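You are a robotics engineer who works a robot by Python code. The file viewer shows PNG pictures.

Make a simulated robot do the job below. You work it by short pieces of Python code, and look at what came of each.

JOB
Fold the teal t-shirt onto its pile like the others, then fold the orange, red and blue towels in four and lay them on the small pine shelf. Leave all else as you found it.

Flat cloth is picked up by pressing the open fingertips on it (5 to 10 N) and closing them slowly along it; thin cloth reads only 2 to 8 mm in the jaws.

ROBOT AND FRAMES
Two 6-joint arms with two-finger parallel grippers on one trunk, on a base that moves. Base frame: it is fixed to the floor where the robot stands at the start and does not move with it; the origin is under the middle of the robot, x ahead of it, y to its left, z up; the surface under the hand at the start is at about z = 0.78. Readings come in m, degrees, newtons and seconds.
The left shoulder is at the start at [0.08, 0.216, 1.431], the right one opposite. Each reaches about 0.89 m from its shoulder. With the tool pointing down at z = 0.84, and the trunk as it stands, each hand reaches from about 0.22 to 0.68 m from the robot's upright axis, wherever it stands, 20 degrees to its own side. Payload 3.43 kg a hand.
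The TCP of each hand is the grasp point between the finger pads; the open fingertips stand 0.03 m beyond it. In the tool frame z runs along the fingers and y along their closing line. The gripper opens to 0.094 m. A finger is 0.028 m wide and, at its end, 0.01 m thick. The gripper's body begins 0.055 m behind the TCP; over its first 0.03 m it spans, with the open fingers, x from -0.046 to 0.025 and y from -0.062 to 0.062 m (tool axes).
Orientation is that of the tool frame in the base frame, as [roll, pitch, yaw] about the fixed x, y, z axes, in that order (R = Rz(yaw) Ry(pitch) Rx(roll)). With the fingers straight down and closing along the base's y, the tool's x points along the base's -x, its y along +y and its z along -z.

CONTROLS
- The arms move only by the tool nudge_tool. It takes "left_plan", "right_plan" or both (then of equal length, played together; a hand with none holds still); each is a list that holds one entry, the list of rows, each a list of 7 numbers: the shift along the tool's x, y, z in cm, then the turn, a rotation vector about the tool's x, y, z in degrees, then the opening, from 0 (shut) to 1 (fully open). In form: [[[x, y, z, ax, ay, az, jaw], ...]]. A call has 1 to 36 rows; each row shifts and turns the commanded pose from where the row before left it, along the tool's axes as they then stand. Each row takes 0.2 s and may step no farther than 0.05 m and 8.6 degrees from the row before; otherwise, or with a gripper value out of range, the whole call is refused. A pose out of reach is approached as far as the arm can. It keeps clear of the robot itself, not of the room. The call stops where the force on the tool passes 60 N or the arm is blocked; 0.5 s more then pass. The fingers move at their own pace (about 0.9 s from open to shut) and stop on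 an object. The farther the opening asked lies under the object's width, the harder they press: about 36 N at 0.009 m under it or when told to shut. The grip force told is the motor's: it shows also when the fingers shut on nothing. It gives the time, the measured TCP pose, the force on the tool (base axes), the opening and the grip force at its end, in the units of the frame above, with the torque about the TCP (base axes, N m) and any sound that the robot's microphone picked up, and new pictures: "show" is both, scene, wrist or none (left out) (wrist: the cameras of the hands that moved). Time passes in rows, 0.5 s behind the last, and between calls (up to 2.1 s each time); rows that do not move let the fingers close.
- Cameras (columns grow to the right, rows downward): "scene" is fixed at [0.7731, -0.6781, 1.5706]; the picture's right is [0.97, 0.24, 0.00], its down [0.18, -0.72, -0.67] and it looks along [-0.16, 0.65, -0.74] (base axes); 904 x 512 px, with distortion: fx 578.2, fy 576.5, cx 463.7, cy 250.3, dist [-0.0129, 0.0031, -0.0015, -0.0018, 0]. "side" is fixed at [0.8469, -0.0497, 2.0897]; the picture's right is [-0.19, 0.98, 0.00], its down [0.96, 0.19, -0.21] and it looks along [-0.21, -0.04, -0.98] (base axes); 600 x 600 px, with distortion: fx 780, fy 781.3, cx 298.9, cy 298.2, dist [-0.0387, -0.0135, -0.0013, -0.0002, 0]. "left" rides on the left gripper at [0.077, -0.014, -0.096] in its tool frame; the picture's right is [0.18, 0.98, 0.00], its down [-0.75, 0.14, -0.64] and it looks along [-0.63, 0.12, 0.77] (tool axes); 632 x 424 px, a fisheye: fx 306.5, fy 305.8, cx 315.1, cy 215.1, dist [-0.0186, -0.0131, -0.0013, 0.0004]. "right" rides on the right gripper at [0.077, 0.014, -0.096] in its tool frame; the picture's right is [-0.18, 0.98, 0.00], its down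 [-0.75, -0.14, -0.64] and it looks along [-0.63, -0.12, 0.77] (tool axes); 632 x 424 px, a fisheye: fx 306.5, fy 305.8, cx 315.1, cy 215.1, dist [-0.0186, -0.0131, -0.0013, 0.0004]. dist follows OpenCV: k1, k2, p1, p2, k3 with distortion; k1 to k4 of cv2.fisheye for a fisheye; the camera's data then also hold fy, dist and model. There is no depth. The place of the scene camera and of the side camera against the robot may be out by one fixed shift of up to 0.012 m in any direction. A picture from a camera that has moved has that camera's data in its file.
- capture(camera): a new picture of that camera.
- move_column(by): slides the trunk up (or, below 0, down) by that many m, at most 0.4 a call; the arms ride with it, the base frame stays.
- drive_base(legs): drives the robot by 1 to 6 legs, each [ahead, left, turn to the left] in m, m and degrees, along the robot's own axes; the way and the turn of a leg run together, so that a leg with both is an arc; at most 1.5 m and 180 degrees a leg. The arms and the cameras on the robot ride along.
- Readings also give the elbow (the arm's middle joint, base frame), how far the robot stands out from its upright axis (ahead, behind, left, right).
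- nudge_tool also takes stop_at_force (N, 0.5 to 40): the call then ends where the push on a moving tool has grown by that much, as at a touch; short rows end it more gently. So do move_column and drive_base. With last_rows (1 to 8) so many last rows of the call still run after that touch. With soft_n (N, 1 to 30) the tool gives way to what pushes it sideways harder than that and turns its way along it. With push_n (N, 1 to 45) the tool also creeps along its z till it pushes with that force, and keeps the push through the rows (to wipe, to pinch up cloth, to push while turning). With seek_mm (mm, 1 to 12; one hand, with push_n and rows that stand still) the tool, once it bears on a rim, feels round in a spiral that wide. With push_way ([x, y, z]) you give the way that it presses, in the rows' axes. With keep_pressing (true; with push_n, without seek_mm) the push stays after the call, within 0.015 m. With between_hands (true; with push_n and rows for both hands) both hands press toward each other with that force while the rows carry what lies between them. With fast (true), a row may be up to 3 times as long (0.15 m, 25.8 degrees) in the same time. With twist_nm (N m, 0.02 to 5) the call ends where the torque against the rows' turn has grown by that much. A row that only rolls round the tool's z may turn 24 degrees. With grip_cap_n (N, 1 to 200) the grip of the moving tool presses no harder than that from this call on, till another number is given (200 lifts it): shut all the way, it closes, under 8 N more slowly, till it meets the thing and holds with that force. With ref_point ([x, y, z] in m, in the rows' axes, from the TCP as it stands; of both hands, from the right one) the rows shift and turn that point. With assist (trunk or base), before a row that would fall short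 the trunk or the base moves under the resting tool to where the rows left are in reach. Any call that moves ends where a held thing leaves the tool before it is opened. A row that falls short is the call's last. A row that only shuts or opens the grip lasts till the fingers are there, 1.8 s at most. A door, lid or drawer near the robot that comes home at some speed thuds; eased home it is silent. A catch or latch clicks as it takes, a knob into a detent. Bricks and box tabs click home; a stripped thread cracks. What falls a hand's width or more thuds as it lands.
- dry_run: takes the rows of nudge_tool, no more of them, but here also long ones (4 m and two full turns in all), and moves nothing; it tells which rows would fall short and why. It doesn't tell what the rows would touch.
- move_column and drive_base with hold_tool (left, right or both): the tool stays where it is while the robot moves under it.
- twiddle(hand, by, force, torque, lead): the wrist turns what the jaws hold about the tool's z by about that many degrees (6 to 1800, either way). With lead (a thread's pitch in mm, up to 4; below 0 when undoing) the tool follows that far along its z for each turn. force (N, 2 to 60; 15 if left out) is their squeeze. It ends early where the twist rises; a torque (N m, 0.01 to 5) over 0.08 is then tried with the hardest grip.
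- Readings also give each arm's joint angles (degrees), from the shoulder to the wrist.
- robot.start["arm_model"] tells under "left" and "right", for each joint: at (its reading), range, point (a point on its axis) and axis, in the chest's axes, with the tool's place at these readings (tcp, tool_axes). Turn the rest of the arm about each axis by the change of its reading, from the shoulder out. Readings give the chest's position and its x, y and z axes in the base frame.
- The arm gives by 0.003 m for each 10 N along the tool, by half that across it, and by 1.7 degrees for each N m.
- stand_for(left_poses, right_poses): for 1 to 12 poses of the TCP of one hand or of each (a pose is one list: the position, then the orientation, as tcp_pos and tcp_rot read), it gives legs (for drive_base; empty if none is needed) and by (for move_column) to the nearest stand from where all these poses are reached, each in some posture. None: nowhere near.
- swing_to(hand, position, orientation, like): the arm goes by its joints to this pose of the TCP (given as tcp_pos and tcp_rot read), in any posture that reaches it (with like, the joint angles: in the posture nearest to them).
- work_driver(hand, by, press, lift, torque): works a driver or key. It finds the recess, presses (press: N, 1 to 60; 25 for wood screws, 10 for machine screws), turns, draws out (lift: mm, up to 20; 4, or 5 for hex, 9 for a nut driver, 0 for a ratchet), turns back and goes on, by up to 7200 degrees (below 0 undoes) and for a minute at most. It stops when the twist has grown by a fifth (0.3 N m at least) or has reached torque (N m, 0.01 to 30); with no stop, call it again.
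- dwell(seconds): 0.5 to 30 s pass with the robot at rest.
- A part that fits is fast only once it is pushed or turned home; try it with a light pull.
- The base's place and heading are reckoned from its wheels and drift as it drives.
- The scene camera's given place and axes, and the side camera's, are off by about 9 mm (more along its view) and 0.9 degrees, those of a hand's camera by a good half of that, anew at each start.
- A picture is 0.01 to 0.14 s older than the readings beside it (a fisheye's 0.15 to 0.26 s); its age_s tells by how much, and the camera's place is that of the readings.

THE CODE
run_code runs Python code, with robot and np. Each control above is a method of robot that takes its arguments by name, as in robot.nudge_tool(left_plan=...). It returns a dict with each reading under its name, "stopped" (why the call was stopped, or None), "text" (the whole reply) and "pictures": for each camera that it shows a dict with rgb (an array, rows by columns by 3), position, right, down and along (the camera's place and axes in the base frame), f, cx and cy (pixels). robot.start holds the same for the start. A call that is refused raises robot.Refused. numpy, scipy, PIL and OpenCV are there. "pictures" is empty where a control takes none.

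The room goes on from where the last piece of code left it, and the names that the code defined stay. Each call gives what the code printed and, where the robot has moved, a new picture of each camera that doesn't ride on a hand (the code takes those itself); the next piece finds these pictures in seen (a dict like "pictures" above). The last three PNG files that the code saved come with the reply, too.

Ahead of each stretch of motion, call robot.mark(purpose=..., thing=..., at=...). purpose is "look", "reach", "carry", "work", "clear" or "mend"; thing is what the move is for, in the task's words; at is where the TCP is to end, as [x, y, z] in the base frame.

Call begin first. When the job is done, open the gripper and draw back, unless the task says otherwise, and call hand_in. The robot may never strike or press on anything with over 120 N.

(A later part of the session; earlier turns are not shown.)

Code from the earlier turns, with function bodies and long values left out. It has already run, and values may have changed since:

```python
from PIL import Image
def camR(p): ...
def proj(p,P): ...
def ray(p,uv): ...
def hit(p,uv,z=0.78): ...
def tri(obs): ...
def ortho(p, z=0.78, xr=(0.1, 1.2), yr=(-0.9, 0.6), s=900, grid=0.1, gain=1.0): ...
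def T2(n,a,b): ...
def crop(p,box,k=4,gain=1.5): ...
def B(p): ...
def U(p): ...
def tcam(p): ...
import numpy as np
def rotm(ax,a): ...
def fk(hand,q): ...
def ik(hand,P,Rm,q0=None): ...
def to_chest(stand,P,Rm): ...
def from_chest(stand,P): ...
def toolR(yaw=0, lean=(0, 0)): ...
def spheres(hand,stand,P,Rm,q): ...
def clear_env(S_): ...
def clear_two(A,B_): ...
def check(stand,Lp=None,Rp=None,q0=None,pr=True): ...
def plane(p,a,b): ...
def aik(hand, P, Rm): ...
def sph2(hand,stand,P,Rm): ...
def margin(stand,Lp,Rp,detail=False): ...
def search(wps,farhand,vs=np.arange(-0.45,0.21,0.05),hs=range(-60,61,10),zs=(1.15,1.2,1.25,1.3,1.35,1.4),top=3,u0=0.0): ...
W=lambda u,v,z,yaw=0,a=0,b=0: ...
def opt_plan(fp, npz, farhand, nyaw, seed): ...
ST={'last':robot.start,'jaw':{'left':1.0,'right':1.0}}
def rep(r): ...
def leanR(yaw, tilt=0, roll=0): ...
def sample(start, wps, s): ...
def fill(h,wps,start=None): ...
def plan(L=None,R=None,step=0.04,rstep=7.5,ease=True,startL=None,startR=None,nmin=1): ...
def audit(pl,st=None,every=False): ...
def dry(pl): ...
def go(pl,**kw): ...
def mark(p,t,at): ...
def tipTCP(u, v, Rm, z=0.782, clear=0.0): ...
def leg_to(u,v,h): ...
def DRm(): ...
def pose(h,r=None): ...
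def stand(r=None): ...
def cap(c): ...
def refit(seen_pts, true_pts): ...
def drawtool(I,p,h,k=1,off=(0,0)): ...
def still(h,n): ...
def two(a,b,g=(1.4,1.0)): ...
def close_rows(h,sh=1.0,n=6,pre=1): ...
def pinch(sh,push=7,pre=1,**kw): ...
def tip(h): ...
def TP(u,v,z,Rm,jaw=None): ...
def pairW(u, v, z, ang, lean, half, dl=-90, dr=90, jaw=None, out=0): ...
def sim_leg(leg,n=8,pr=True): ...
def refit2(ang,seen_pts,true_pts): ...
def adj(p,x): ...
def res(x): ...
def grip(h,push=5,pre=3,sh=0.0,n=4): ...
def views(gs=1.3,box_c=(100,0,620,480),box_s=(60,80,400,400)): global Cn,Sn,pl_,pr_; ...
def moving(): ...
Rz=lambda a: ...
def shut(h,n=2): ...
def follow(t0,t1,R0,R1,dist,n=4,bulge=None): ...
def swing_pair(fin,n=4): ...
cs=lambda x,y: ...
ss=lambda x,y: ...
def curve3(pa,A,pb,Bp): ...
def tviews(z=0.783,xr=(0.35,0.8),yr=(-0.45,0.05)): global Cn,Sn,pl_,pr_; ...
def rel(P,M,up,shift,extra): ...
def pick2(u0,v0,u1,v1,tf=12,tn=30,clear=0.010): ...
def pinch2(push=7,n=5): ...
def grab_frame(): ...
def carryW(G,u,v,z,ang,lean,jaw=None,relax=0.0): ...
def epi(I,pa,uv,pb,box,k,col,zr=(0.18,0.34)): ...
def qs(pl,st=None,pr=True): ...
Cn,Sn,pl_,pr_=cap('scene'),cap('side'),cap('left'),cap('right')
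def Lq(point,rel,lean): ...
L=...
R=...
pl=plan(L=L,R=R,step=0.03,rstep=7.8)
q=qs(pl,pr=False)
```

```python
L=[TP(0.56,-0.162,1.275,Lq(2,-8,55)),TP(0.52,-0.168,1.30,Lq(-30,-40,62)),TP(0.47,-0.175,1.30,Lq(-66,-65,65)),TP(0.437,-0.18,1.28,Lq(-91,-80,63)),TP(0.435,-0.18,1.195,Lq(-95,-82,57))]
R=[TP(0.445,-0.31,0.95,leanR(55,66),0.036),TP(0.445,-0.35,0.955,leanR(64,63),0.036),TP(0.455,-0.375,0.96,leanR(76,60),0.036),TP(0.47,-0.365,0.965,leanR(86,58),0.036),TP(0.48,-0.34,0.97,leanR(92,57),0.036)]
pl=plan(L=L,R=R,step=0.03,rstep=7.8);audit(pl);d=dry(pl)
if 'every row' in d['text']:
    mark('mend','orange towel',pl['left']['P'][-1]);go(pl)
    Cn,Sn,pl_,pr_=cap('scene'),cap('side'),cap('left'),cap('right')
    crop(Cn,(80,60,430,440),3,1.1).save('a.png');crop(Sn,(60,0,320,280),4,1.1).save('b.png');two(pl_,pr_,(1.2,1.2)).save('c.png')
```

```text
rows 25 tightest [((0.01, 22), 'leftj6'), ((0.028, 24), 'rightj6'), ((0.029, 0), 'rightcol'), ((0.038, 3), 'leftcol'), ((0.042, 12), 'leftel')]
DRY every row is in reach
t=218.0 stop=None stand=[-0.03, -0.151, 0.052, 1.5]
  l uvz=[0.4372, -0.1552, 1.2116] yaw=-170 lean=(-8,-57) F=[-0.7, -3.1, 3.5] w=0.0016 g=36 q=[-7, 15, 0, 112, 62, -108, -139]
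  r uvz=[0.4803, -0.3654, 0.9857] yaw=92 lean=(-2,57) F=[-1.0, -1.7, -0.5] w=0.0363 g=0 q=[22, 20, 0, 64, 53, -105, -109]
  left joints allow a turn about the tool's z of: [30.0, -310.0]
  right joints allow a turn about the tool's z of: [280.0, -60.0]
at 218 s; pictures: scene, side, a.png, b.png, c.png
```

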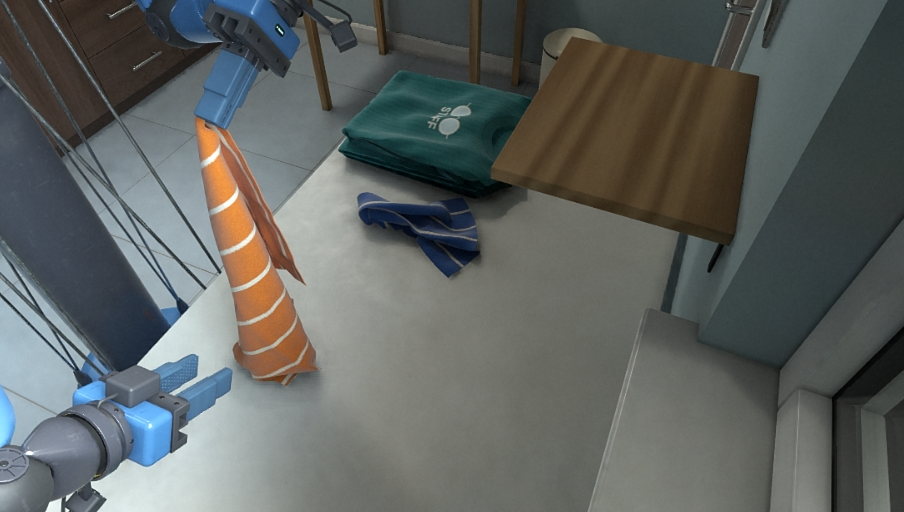

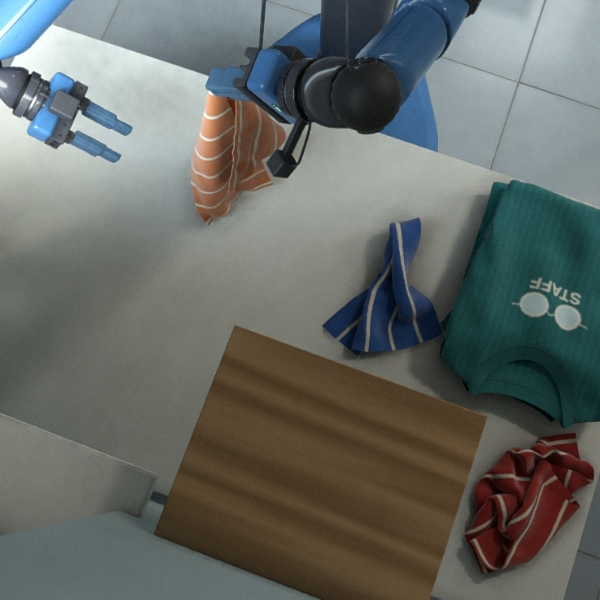

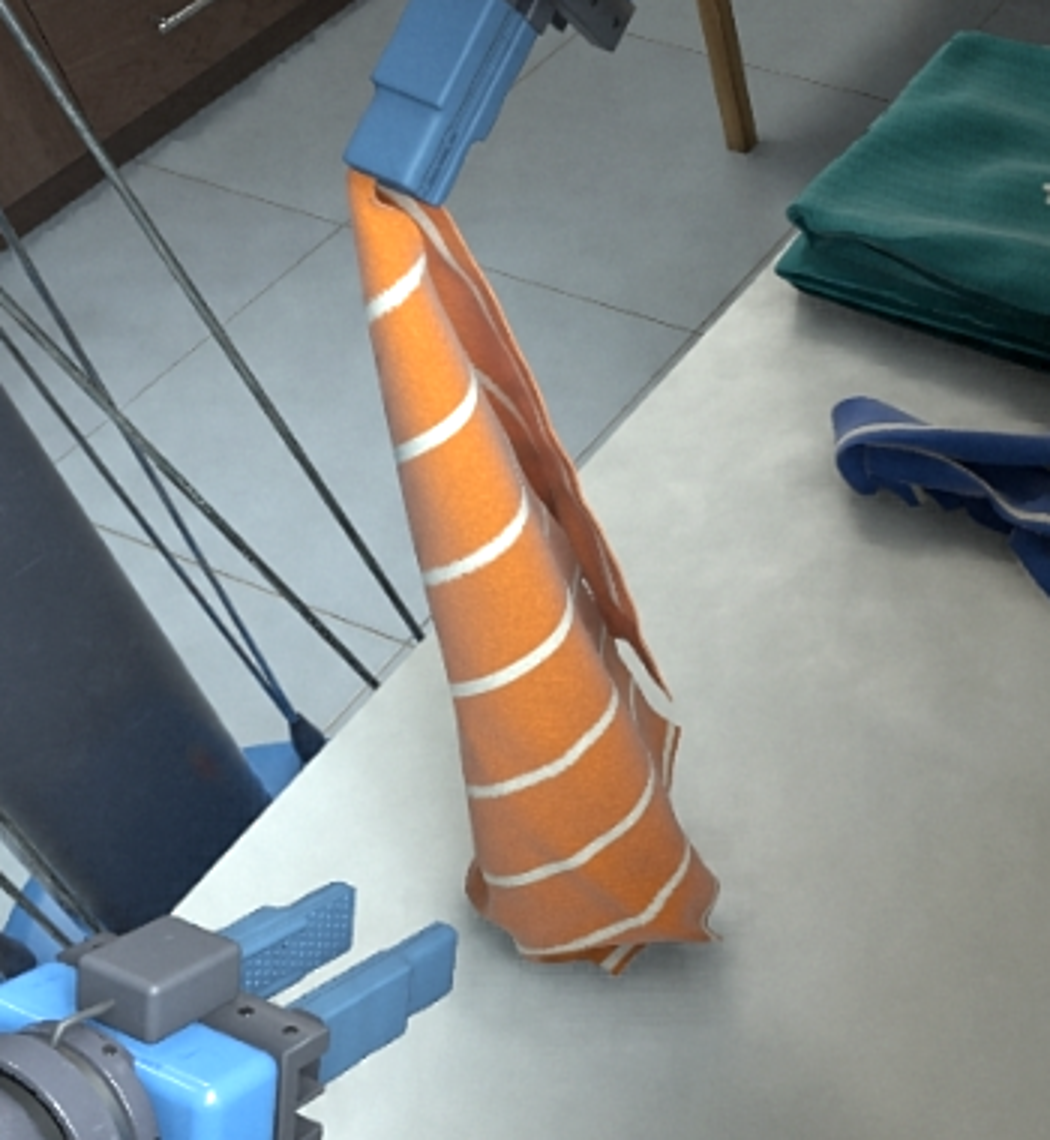

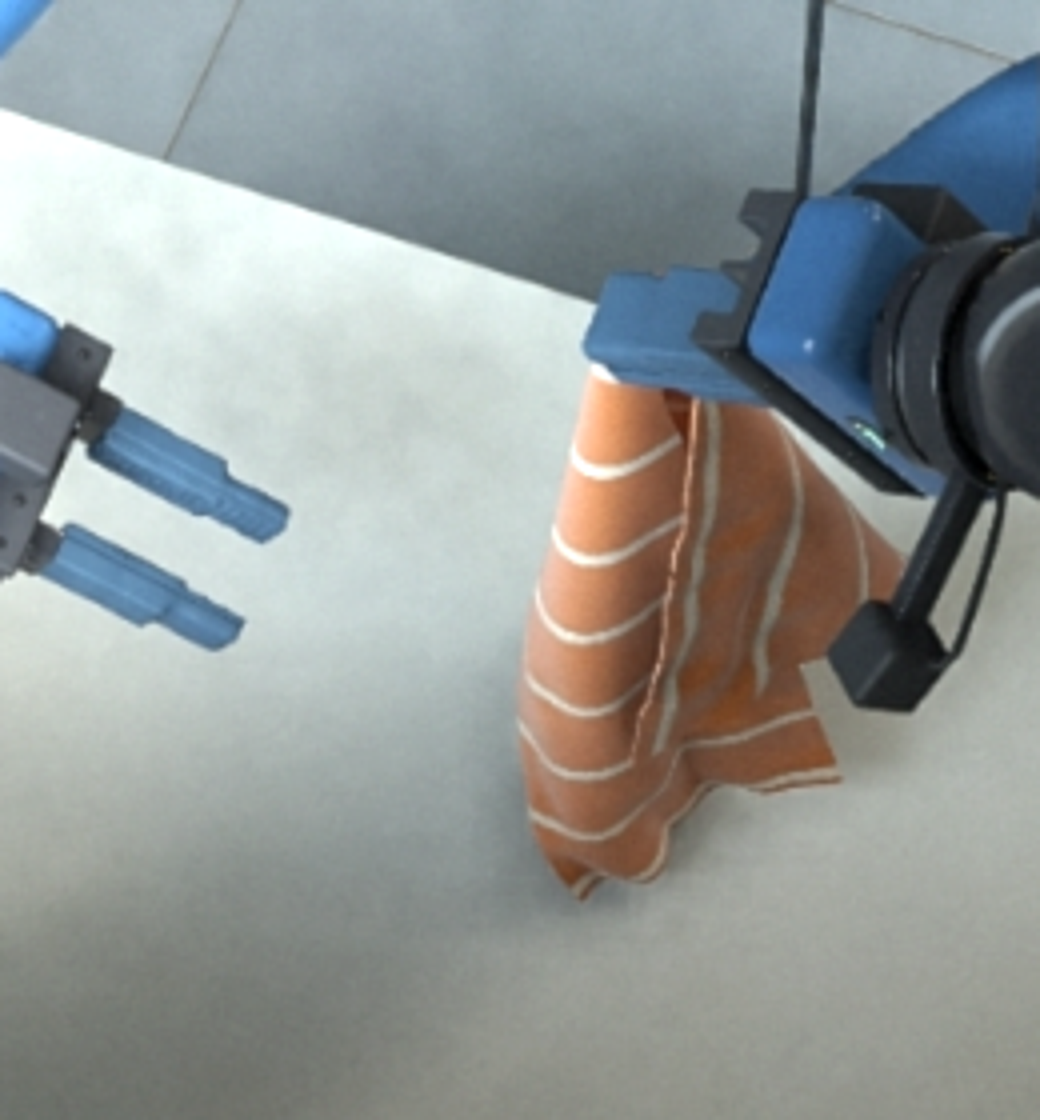

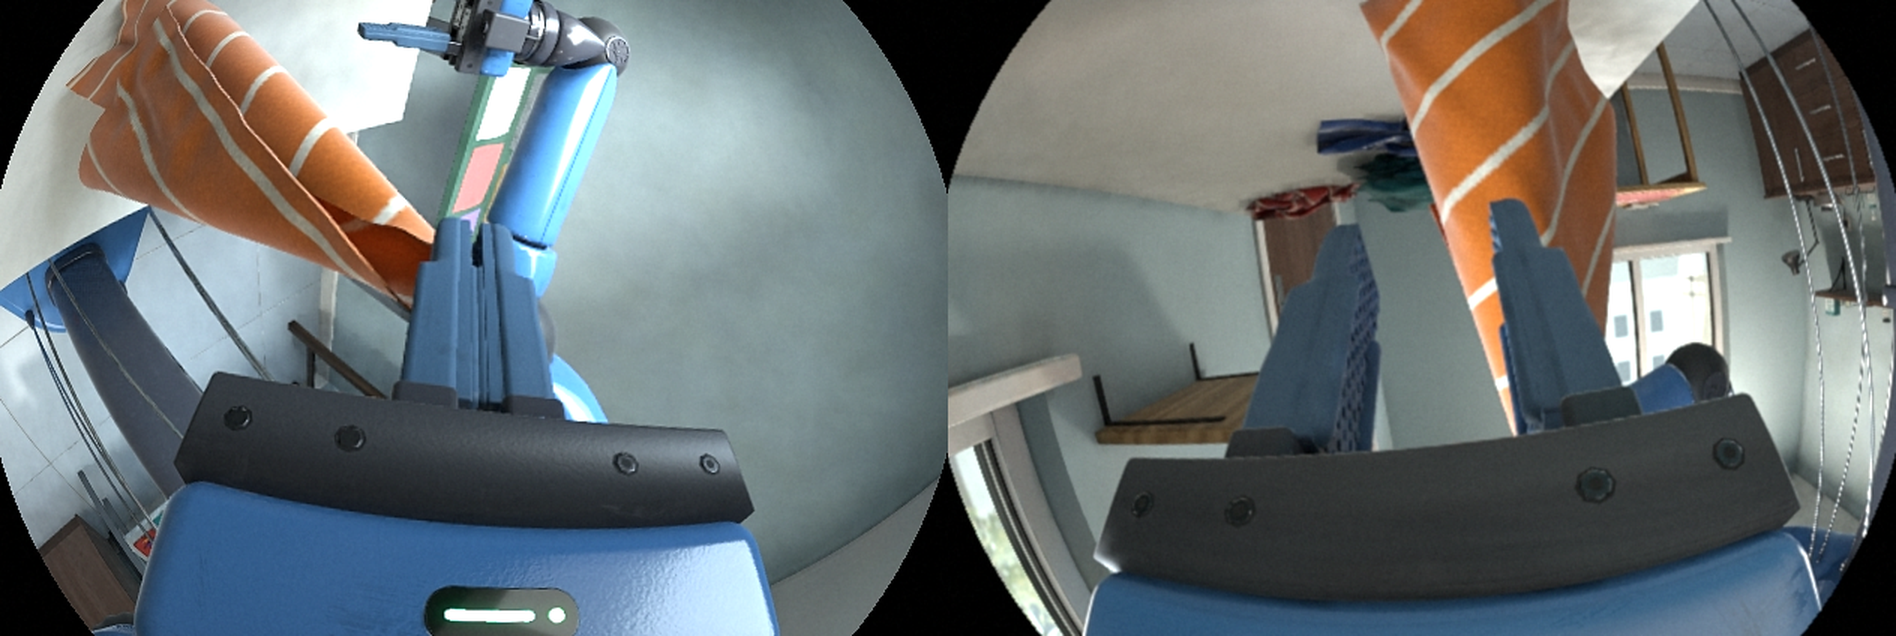

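```python
ims=[];ims2=[];TS=[]
for i in range(6):
    Cn,Sn,pl_=cap('scene'),cap('side'),cap('left');TS.append((Cn,Sn,pl_))
    ims.append(np.array(crop(Cn,(250,230,340,320),5,1.1)));ims2.append(np.array(crop(Sn,(195,140,285,230),5,1.2)))
    if i<5: ST['last']=robot.dwell(seconds=0.5)
Image.fromarray(np.vstack([np.hstack(ims[:3]),np.hstack(ims[3:])])).save('a.png')
Image.fromarray(np.vstack([np.hstack(ims2[:3]),np.hstack(ims2[3:])])).save('b.png')
crop(pl_,(30,0,290,200),5,1.2).save('c.png')
```

```text
at 224 s; pictures: scene, side, a.png, b.png, c.png
```

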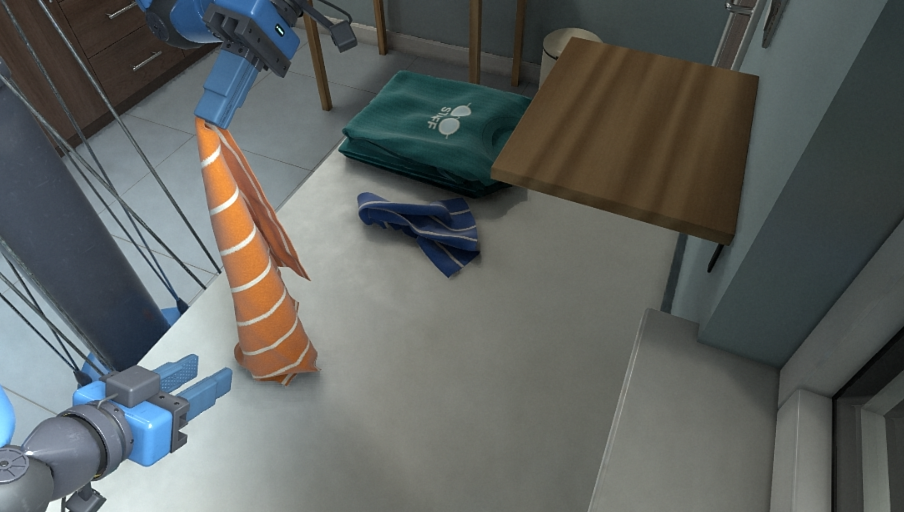

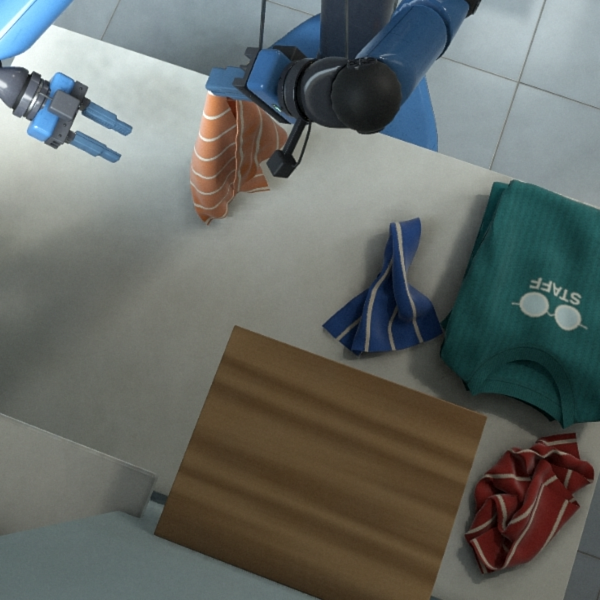

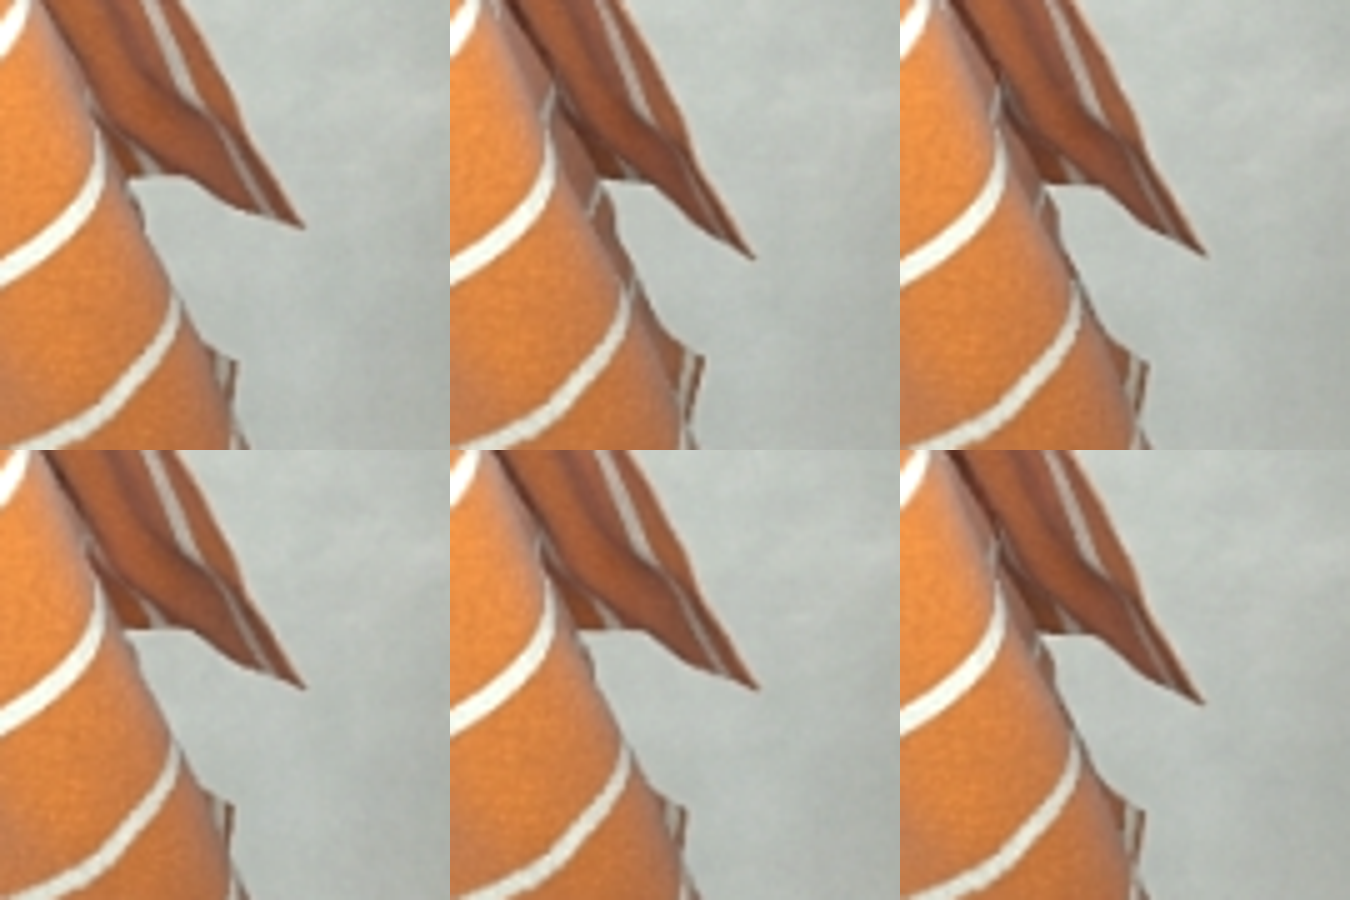

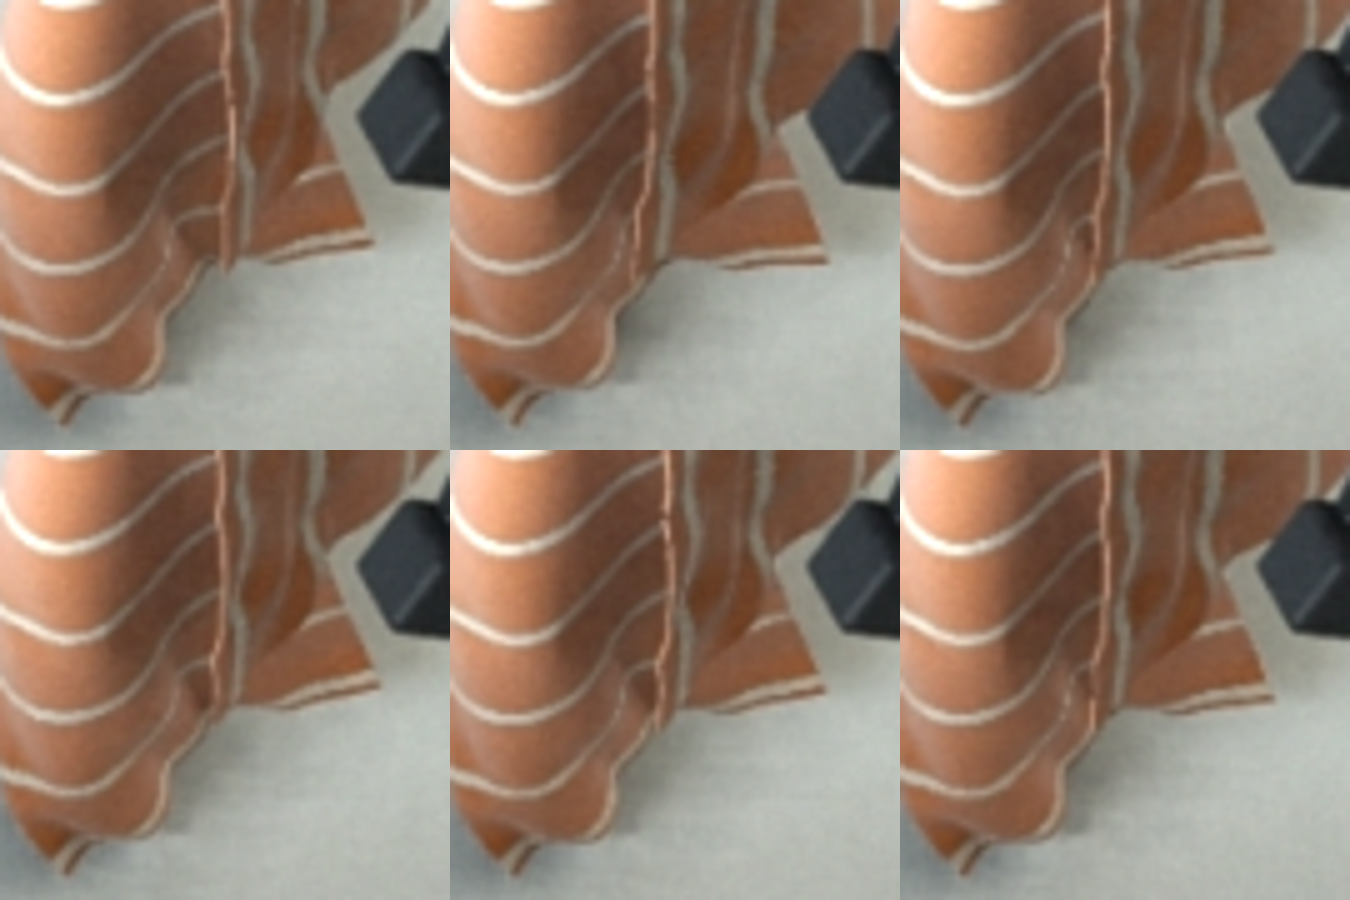

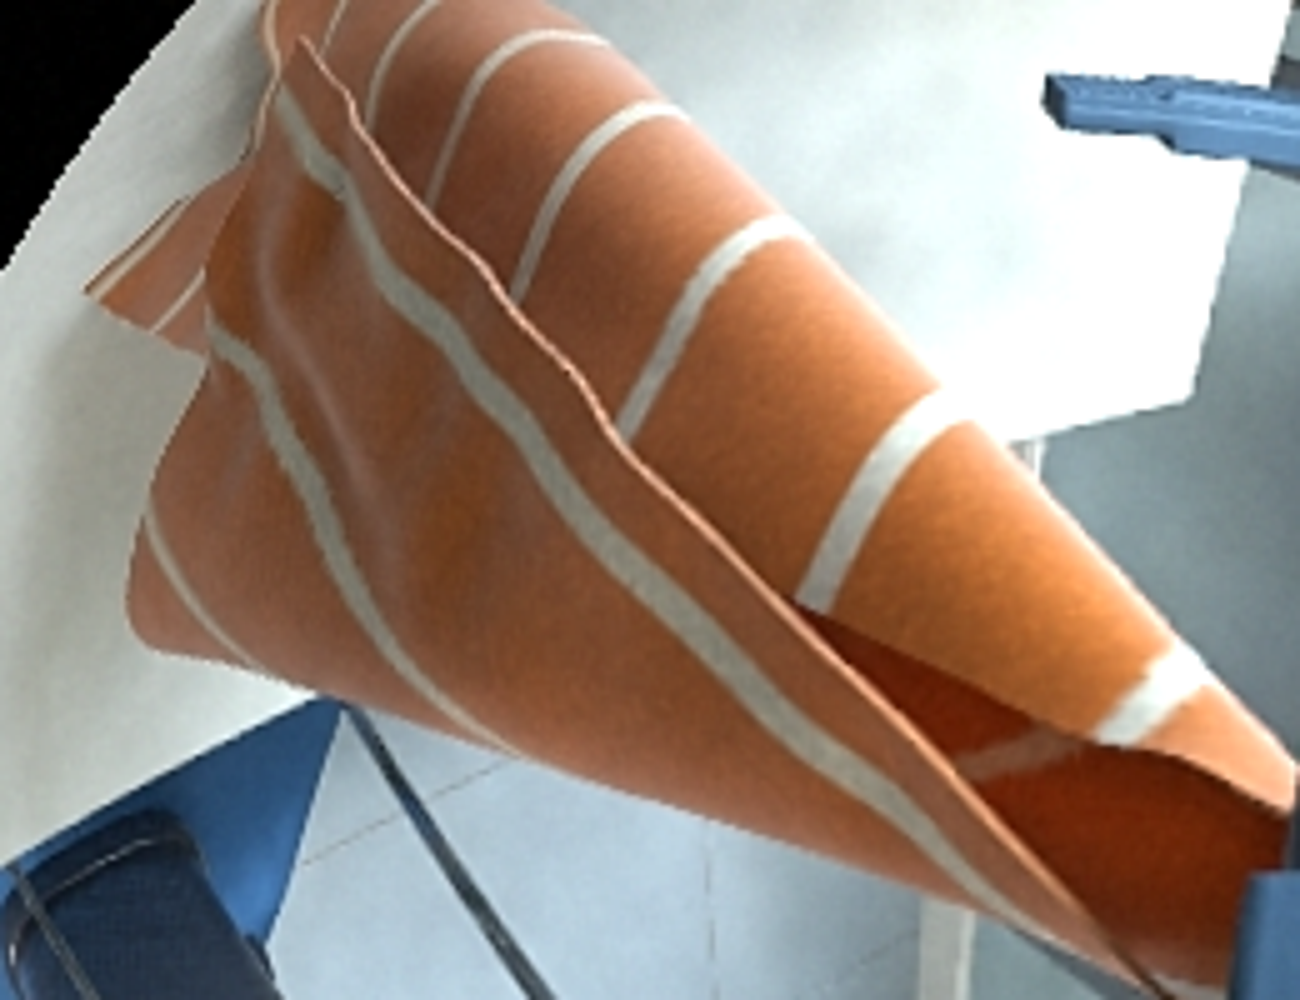

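```python
Cn,Sn,pl_=TS[5]
for n,o in (('corner',[(Cn,(310.7,280.7)),(Sn,(233.3,196.5)),(pl_,(90.3,7))]),('s1',[(Cn,(304.5,277)),(Sn,(238.3,190.7)),(pl_,(85.5,17))]),('s2',[(Cn,(282,266.5)),(Sn,(259,164.5)),(pl_,(71.5,65))])):
    X,e=tri(o);print(n,X.round(4),np.round(e,4))
for i,a,b in ((3,(311,277.5),(238.7,194.5)),(1,(311,281.7),(231.5,197))):
    print(tri([(TS[i][0],a),(TS[i][1],b)]))
print(curve3(Cn,[(297,256),(285,235),(265,200)],pl_,[(90.3,7),(104,29),(125,52),(145,76),(160,96),(190,123),(220,155)]).round(3))
# body outline: stripes' outermost points in the side picture
for uv,z in (((208,193.5),0.94),((209,177.5),0.99),((209,208),0.89)): print(hit(Sn,uv,z).round(3))
```

```text
corner [ 0.4853 -0.1592  0.9347] [0.0006 0.0032 0.0033]
s1 [ 0.4741 -0.1556  0.9335] [0.0011 0.0027 0.0018]
s2 [ 0.4215 -0.1433  0.9196] [0.0013 0.0026 0.0024]
(array([ 0.48099315, -0.15160336,  0.93160538]), [0.0004656594562206941, 0.00047756621130260916])
(array([ 0.48887206, -0.16033437,  0.93566654]), [0.0015378602812684034, 0.0015413006305739067])
[[ 0.473 -0.157  0.98 ]
 [ 0.463 -0.156  1.016]
 [ 0.449 -0.156  1.072]]
[ 0.499 -0.195  0.94 ]
[ 0.49  -0.191  0.99 ]
[ 0.506 -0.197  0.89 ]
at 224 s; pictures: none, as the robot has not moved
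```

```python
def Lv(point,yaw,lean): return Rz(point)@toolR(yaw-point,(lean,0))
L=[TP(0.46,-0.18,1.272,Lv(-76,-160,56)),TP(0.54,-0.21,1.275,Lv(-42,-116,42)),TP(0.595,-0.275,1.27,Lv(-32,-62,23)),TP(0.612,-0.308,1.268,Lv(-33,-8,15)),TP(0.614,-0.314,1.262,Lv(-33,28,14)),TP(0.614,-0.314,1.195,Lv(-33,32,11))]
R=[TP(0.465,-0.365,0.968,leanR(80,58),0.036),TP(0.44,-0.40,0.962,leanR(62,61),0.036),TP(0.425,-0.42,0.958,leanR(45,64),0.036),TP(0.425,-0.42,0.955,leanR(33,66),0.036),TP(0.435,-0.41,0.955,leanR(28,66),0.036),TP(0.45,-0.40,0.955,leanR(26,66),0.036)]
pl=plan(L=L,R=R,step=0.03,rstep=8.0)
q=qs(pl,pr=False);print(np.hstack([q['left'],q['right']]).round().astype(int)[::2]);audit(pl);d=dry(pl)
```

```text
[[  -7   15  112   62 -108 -139    0   22   20   63   53 -105 -109    0]
 [  -8   17  120   59 -107 -128    0   24   17   68   55 -104 -106    0]
 [ -10   19  126   49 -105 -114    0   28   11   74   56 -101 -102    0]
 [ -15   22  126   35 -105 -102    0   31    8   78   58  -99 -101    0]
 [ -21   26  122   19 -106  -90    0   35    4   81   60  -96  -99    0]
 [ -26   32  115    9 -107  -76    0   37    1   84   61  -94  -98    0]
 [ -29   37  106    4 -109  -62    0   39   -2   86   62  -91  -97    0]
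 [ -31   43   96    1 -110  -47    0   41   -4   88   63  -88  -96    0]
 [ -32   49   86    0 -111  -31    0   42   -7   90   64  -85  -95    0]
 [ -33   52   79   -1 -110  -16    0   42   -9   91   65  -81  -94    0]
 [ -33   55   73   -1 -110    0    0   42  -10   92   66  -78  -94    0]
 [ -34   58   67   -1 -109   16    0   42  -12   93   67  -74  -93    0]
 [ -34   60   64    0 -109   32    0   41  -14   94   68  -70  -92    0]
 [ -34   60   62    0 -108   48    0   39  -15   95   68  -67  -90    0]
 [ -34   61   60    0 -107   63    0   36  -16   96   68  -62  -88    0]
 [ -34   59   55    0 -102   65    0   32  -16   96   68  -57  -86    0]]
rows 31 tightest [((-0.003, 27), 'rightcol'), ((0.015, 16), 'leftj6'), ((0.029, 0), 'rightj6'), ((0.042, 31), 'leftreach'), ((0.061, 10), 'leftcol')]
DRY every row is in reach
at 224 s; pictures: scene, side
```

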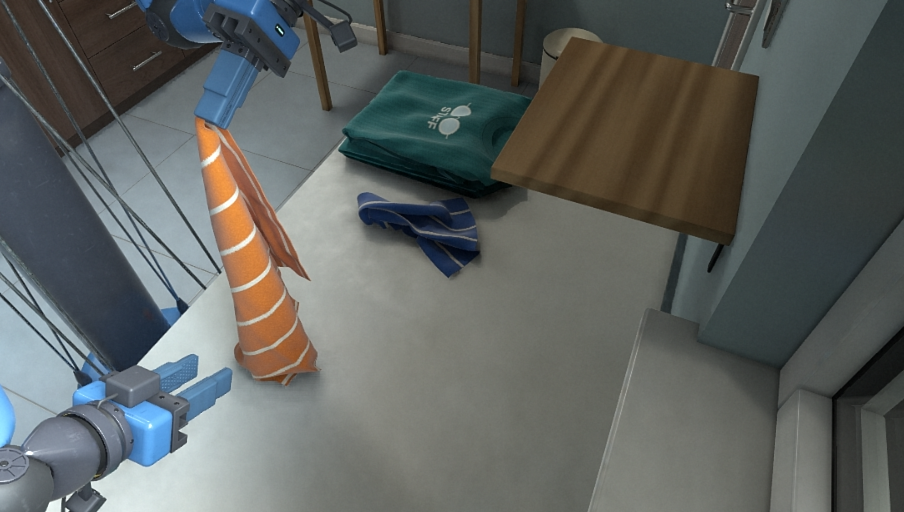

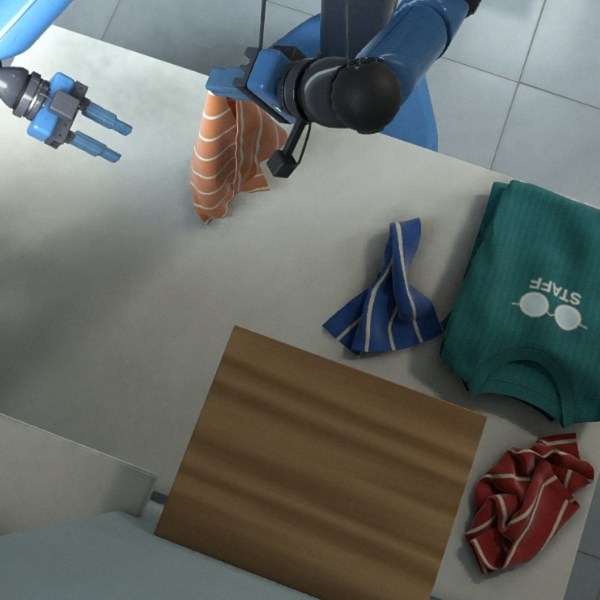

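```python
R=[TP(0.468,-0.365,0.968,leanR(80,57),0.036),TP(0.452,-0.395,0.965,leanR(64,57),0.036),TP(0.445,-0.405,0.962,leanR(48,58),0.036),TP(0.448,-0.405,0.96,leanR(37,59),0.036),TP(0.455,-0.40,0.958,leanR(31,60),0.036),TP(0.462,-0.395,0.958,leanR(29,61),0.036)]
pl=plan(L=L,R=R,step=0.03,rstep=8.0);audit(pl);d=dry(pl)
if 'every row' in d['text']:
    mark('mend','orange towel',pl['left']['P'][-1]);go(pl)
    Cn,Sn,pl_,pr_=cap('scene'),cap('side'),cap('left'),cap('right')
    crop(Cn,(130,130,480,510),3,1.1).save('a.png');crop(Sn,(0,80,260,360),4,1.1).save('b.png');two(pl_,pr_,(1.2,1.2)).save('c.png')
```

```text
rows 31 tightest [((0.013, 28), 'rightcol'), ((0.015, 16), 'leftj6'), ((0.029, 0), 'rightj6'), ((0.042, 31), 'leftreach'), ((0.061, 10), 'leftcol')]
DRY every row is in reach
t=230.6 stop=None stand=[-0.03, -0.151, 0.057, 1.5]
  l uvz=[0.6103, -0.3107, 1.2241] yaw=32 lean=(9,-6) F=[-0.2, -0.3, -0.7] w=0.0016 g=36 q=[-34, 58, 0, 54, 0, -101, 66]
  r uvz=[0.4392, -0.4076, 0.9727] yaw=29 lean=(57,41) F=[-0.7, 0.9, -1.4] w=0.0363 g=0 q=[29, -13, 0, 98, 59, -60, -78]
  left joints allow a turn about the tool's z of: [230.0, -100.0]
  right joints allow a turn about the tool's z of: [250.0, -90.0]
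at 231 s; pictures: scene, side, a.png, b.png, c.png
```

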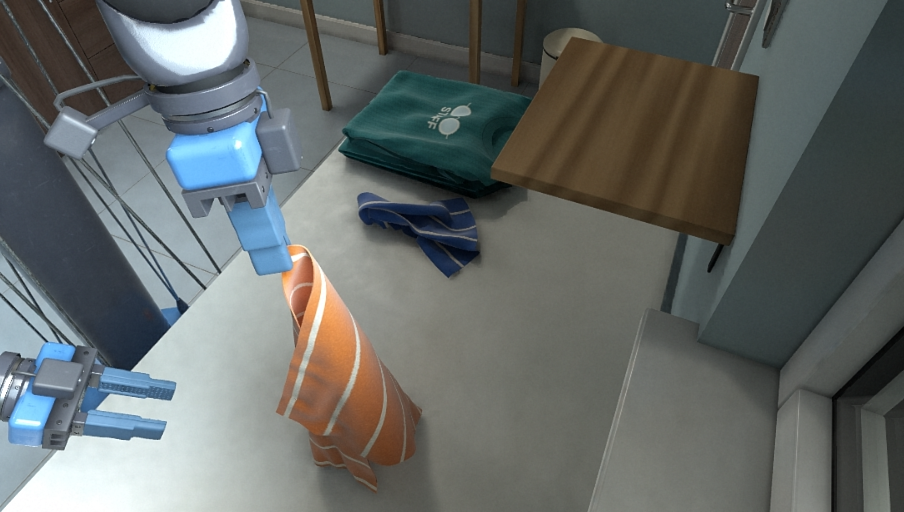

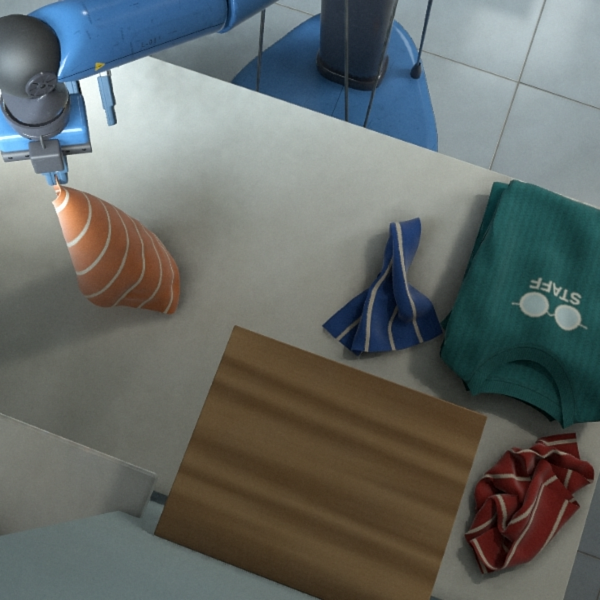

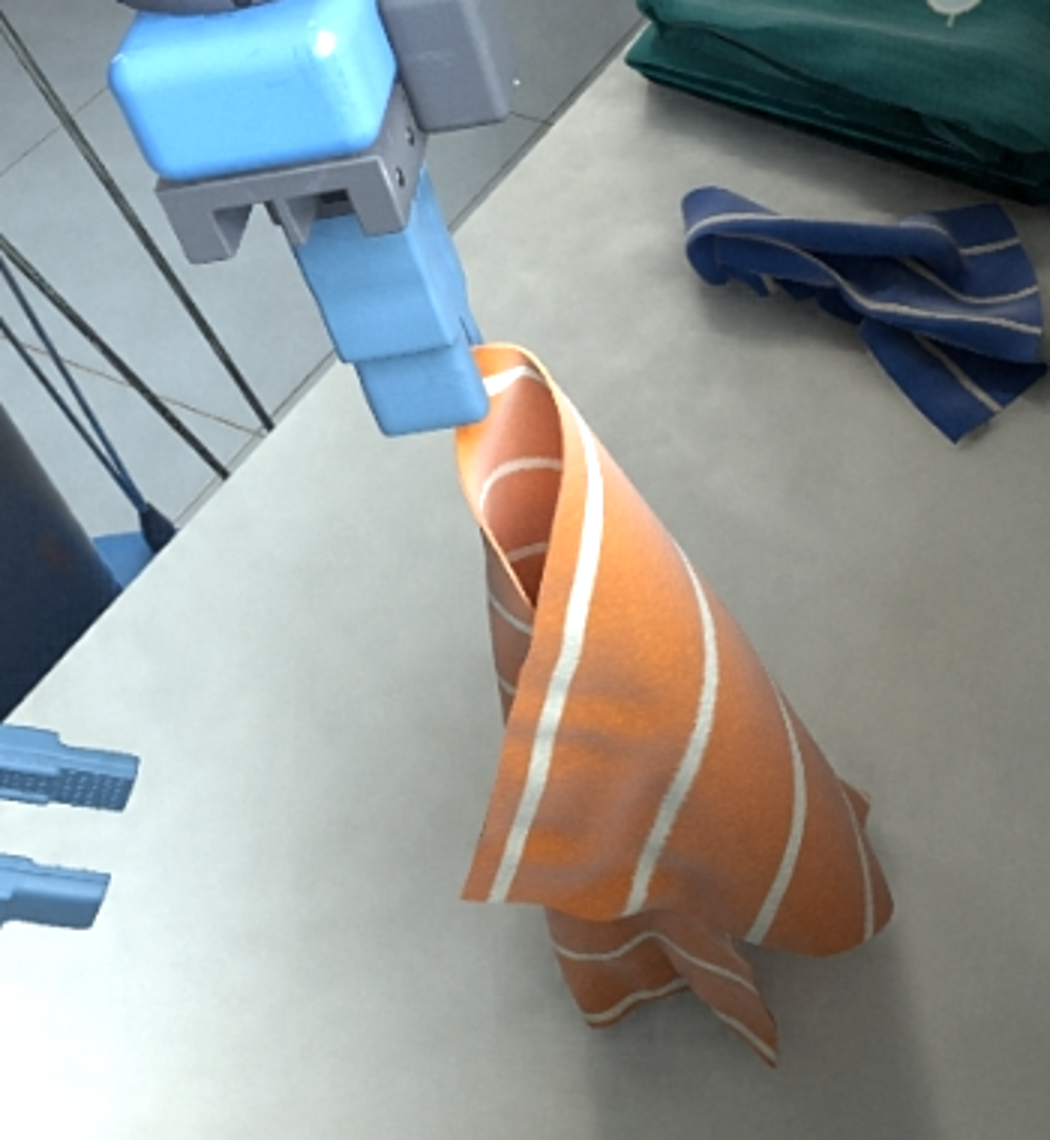

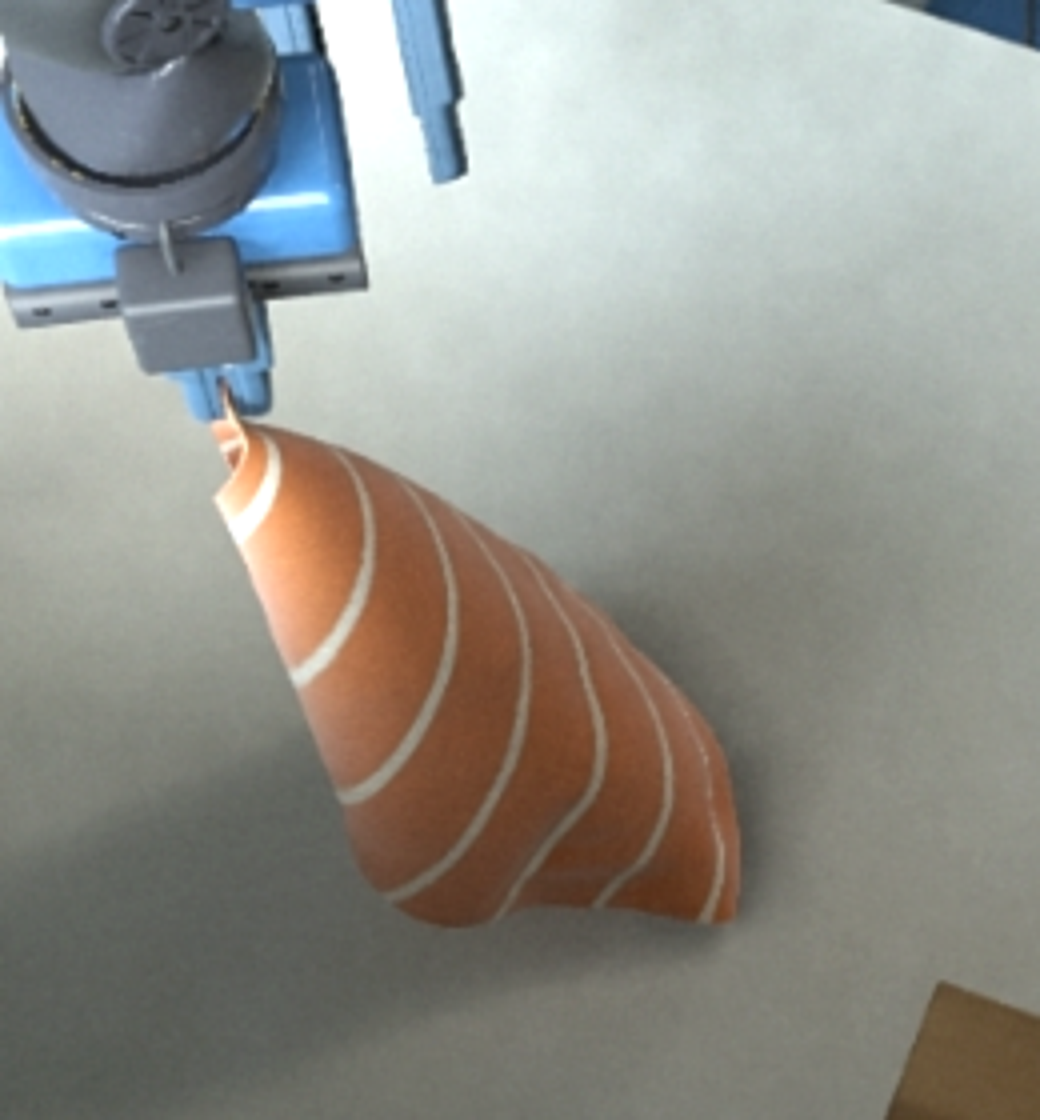

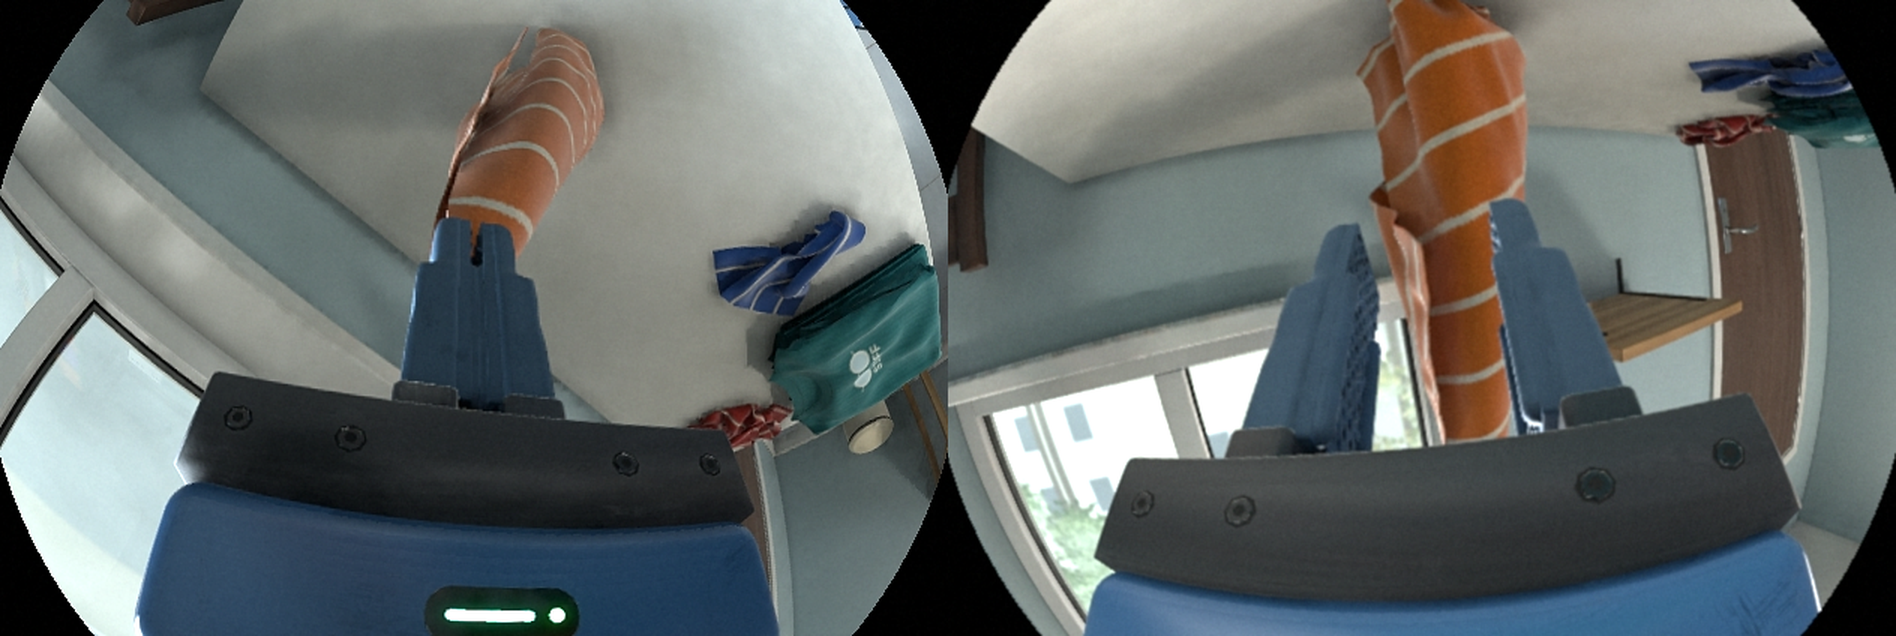

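```python
ims=[];ims2=[];ims3=[];TS=[]
for i in range(6):
    Cn,pl_,pr_=cap('scene'),cap('left'),cap('right');TS.append((Cn,pl_,pr_))
    ims.append(np.array(crop(Cn,(250,360,350,460),4,1.1)));ims2.append(np.array(crop(pl_,(290,0,390,100),4,1.2)));ims3.append(np.array(crop(pr_,(250,90,350,190),4,1.2)))
    if i<5: ST['last']=robot.dwell(seconds=0.5)
for n,x in(('a',ims),('b',ims2),('c',ims3)): Image.fromarray(np.vstack([np.hstack(x[:3]),np.hstack(x[3:])])).save(n+'.png')
```

```text
at 236 s; pictures: scene, side, a.png, b.png, c.png
```

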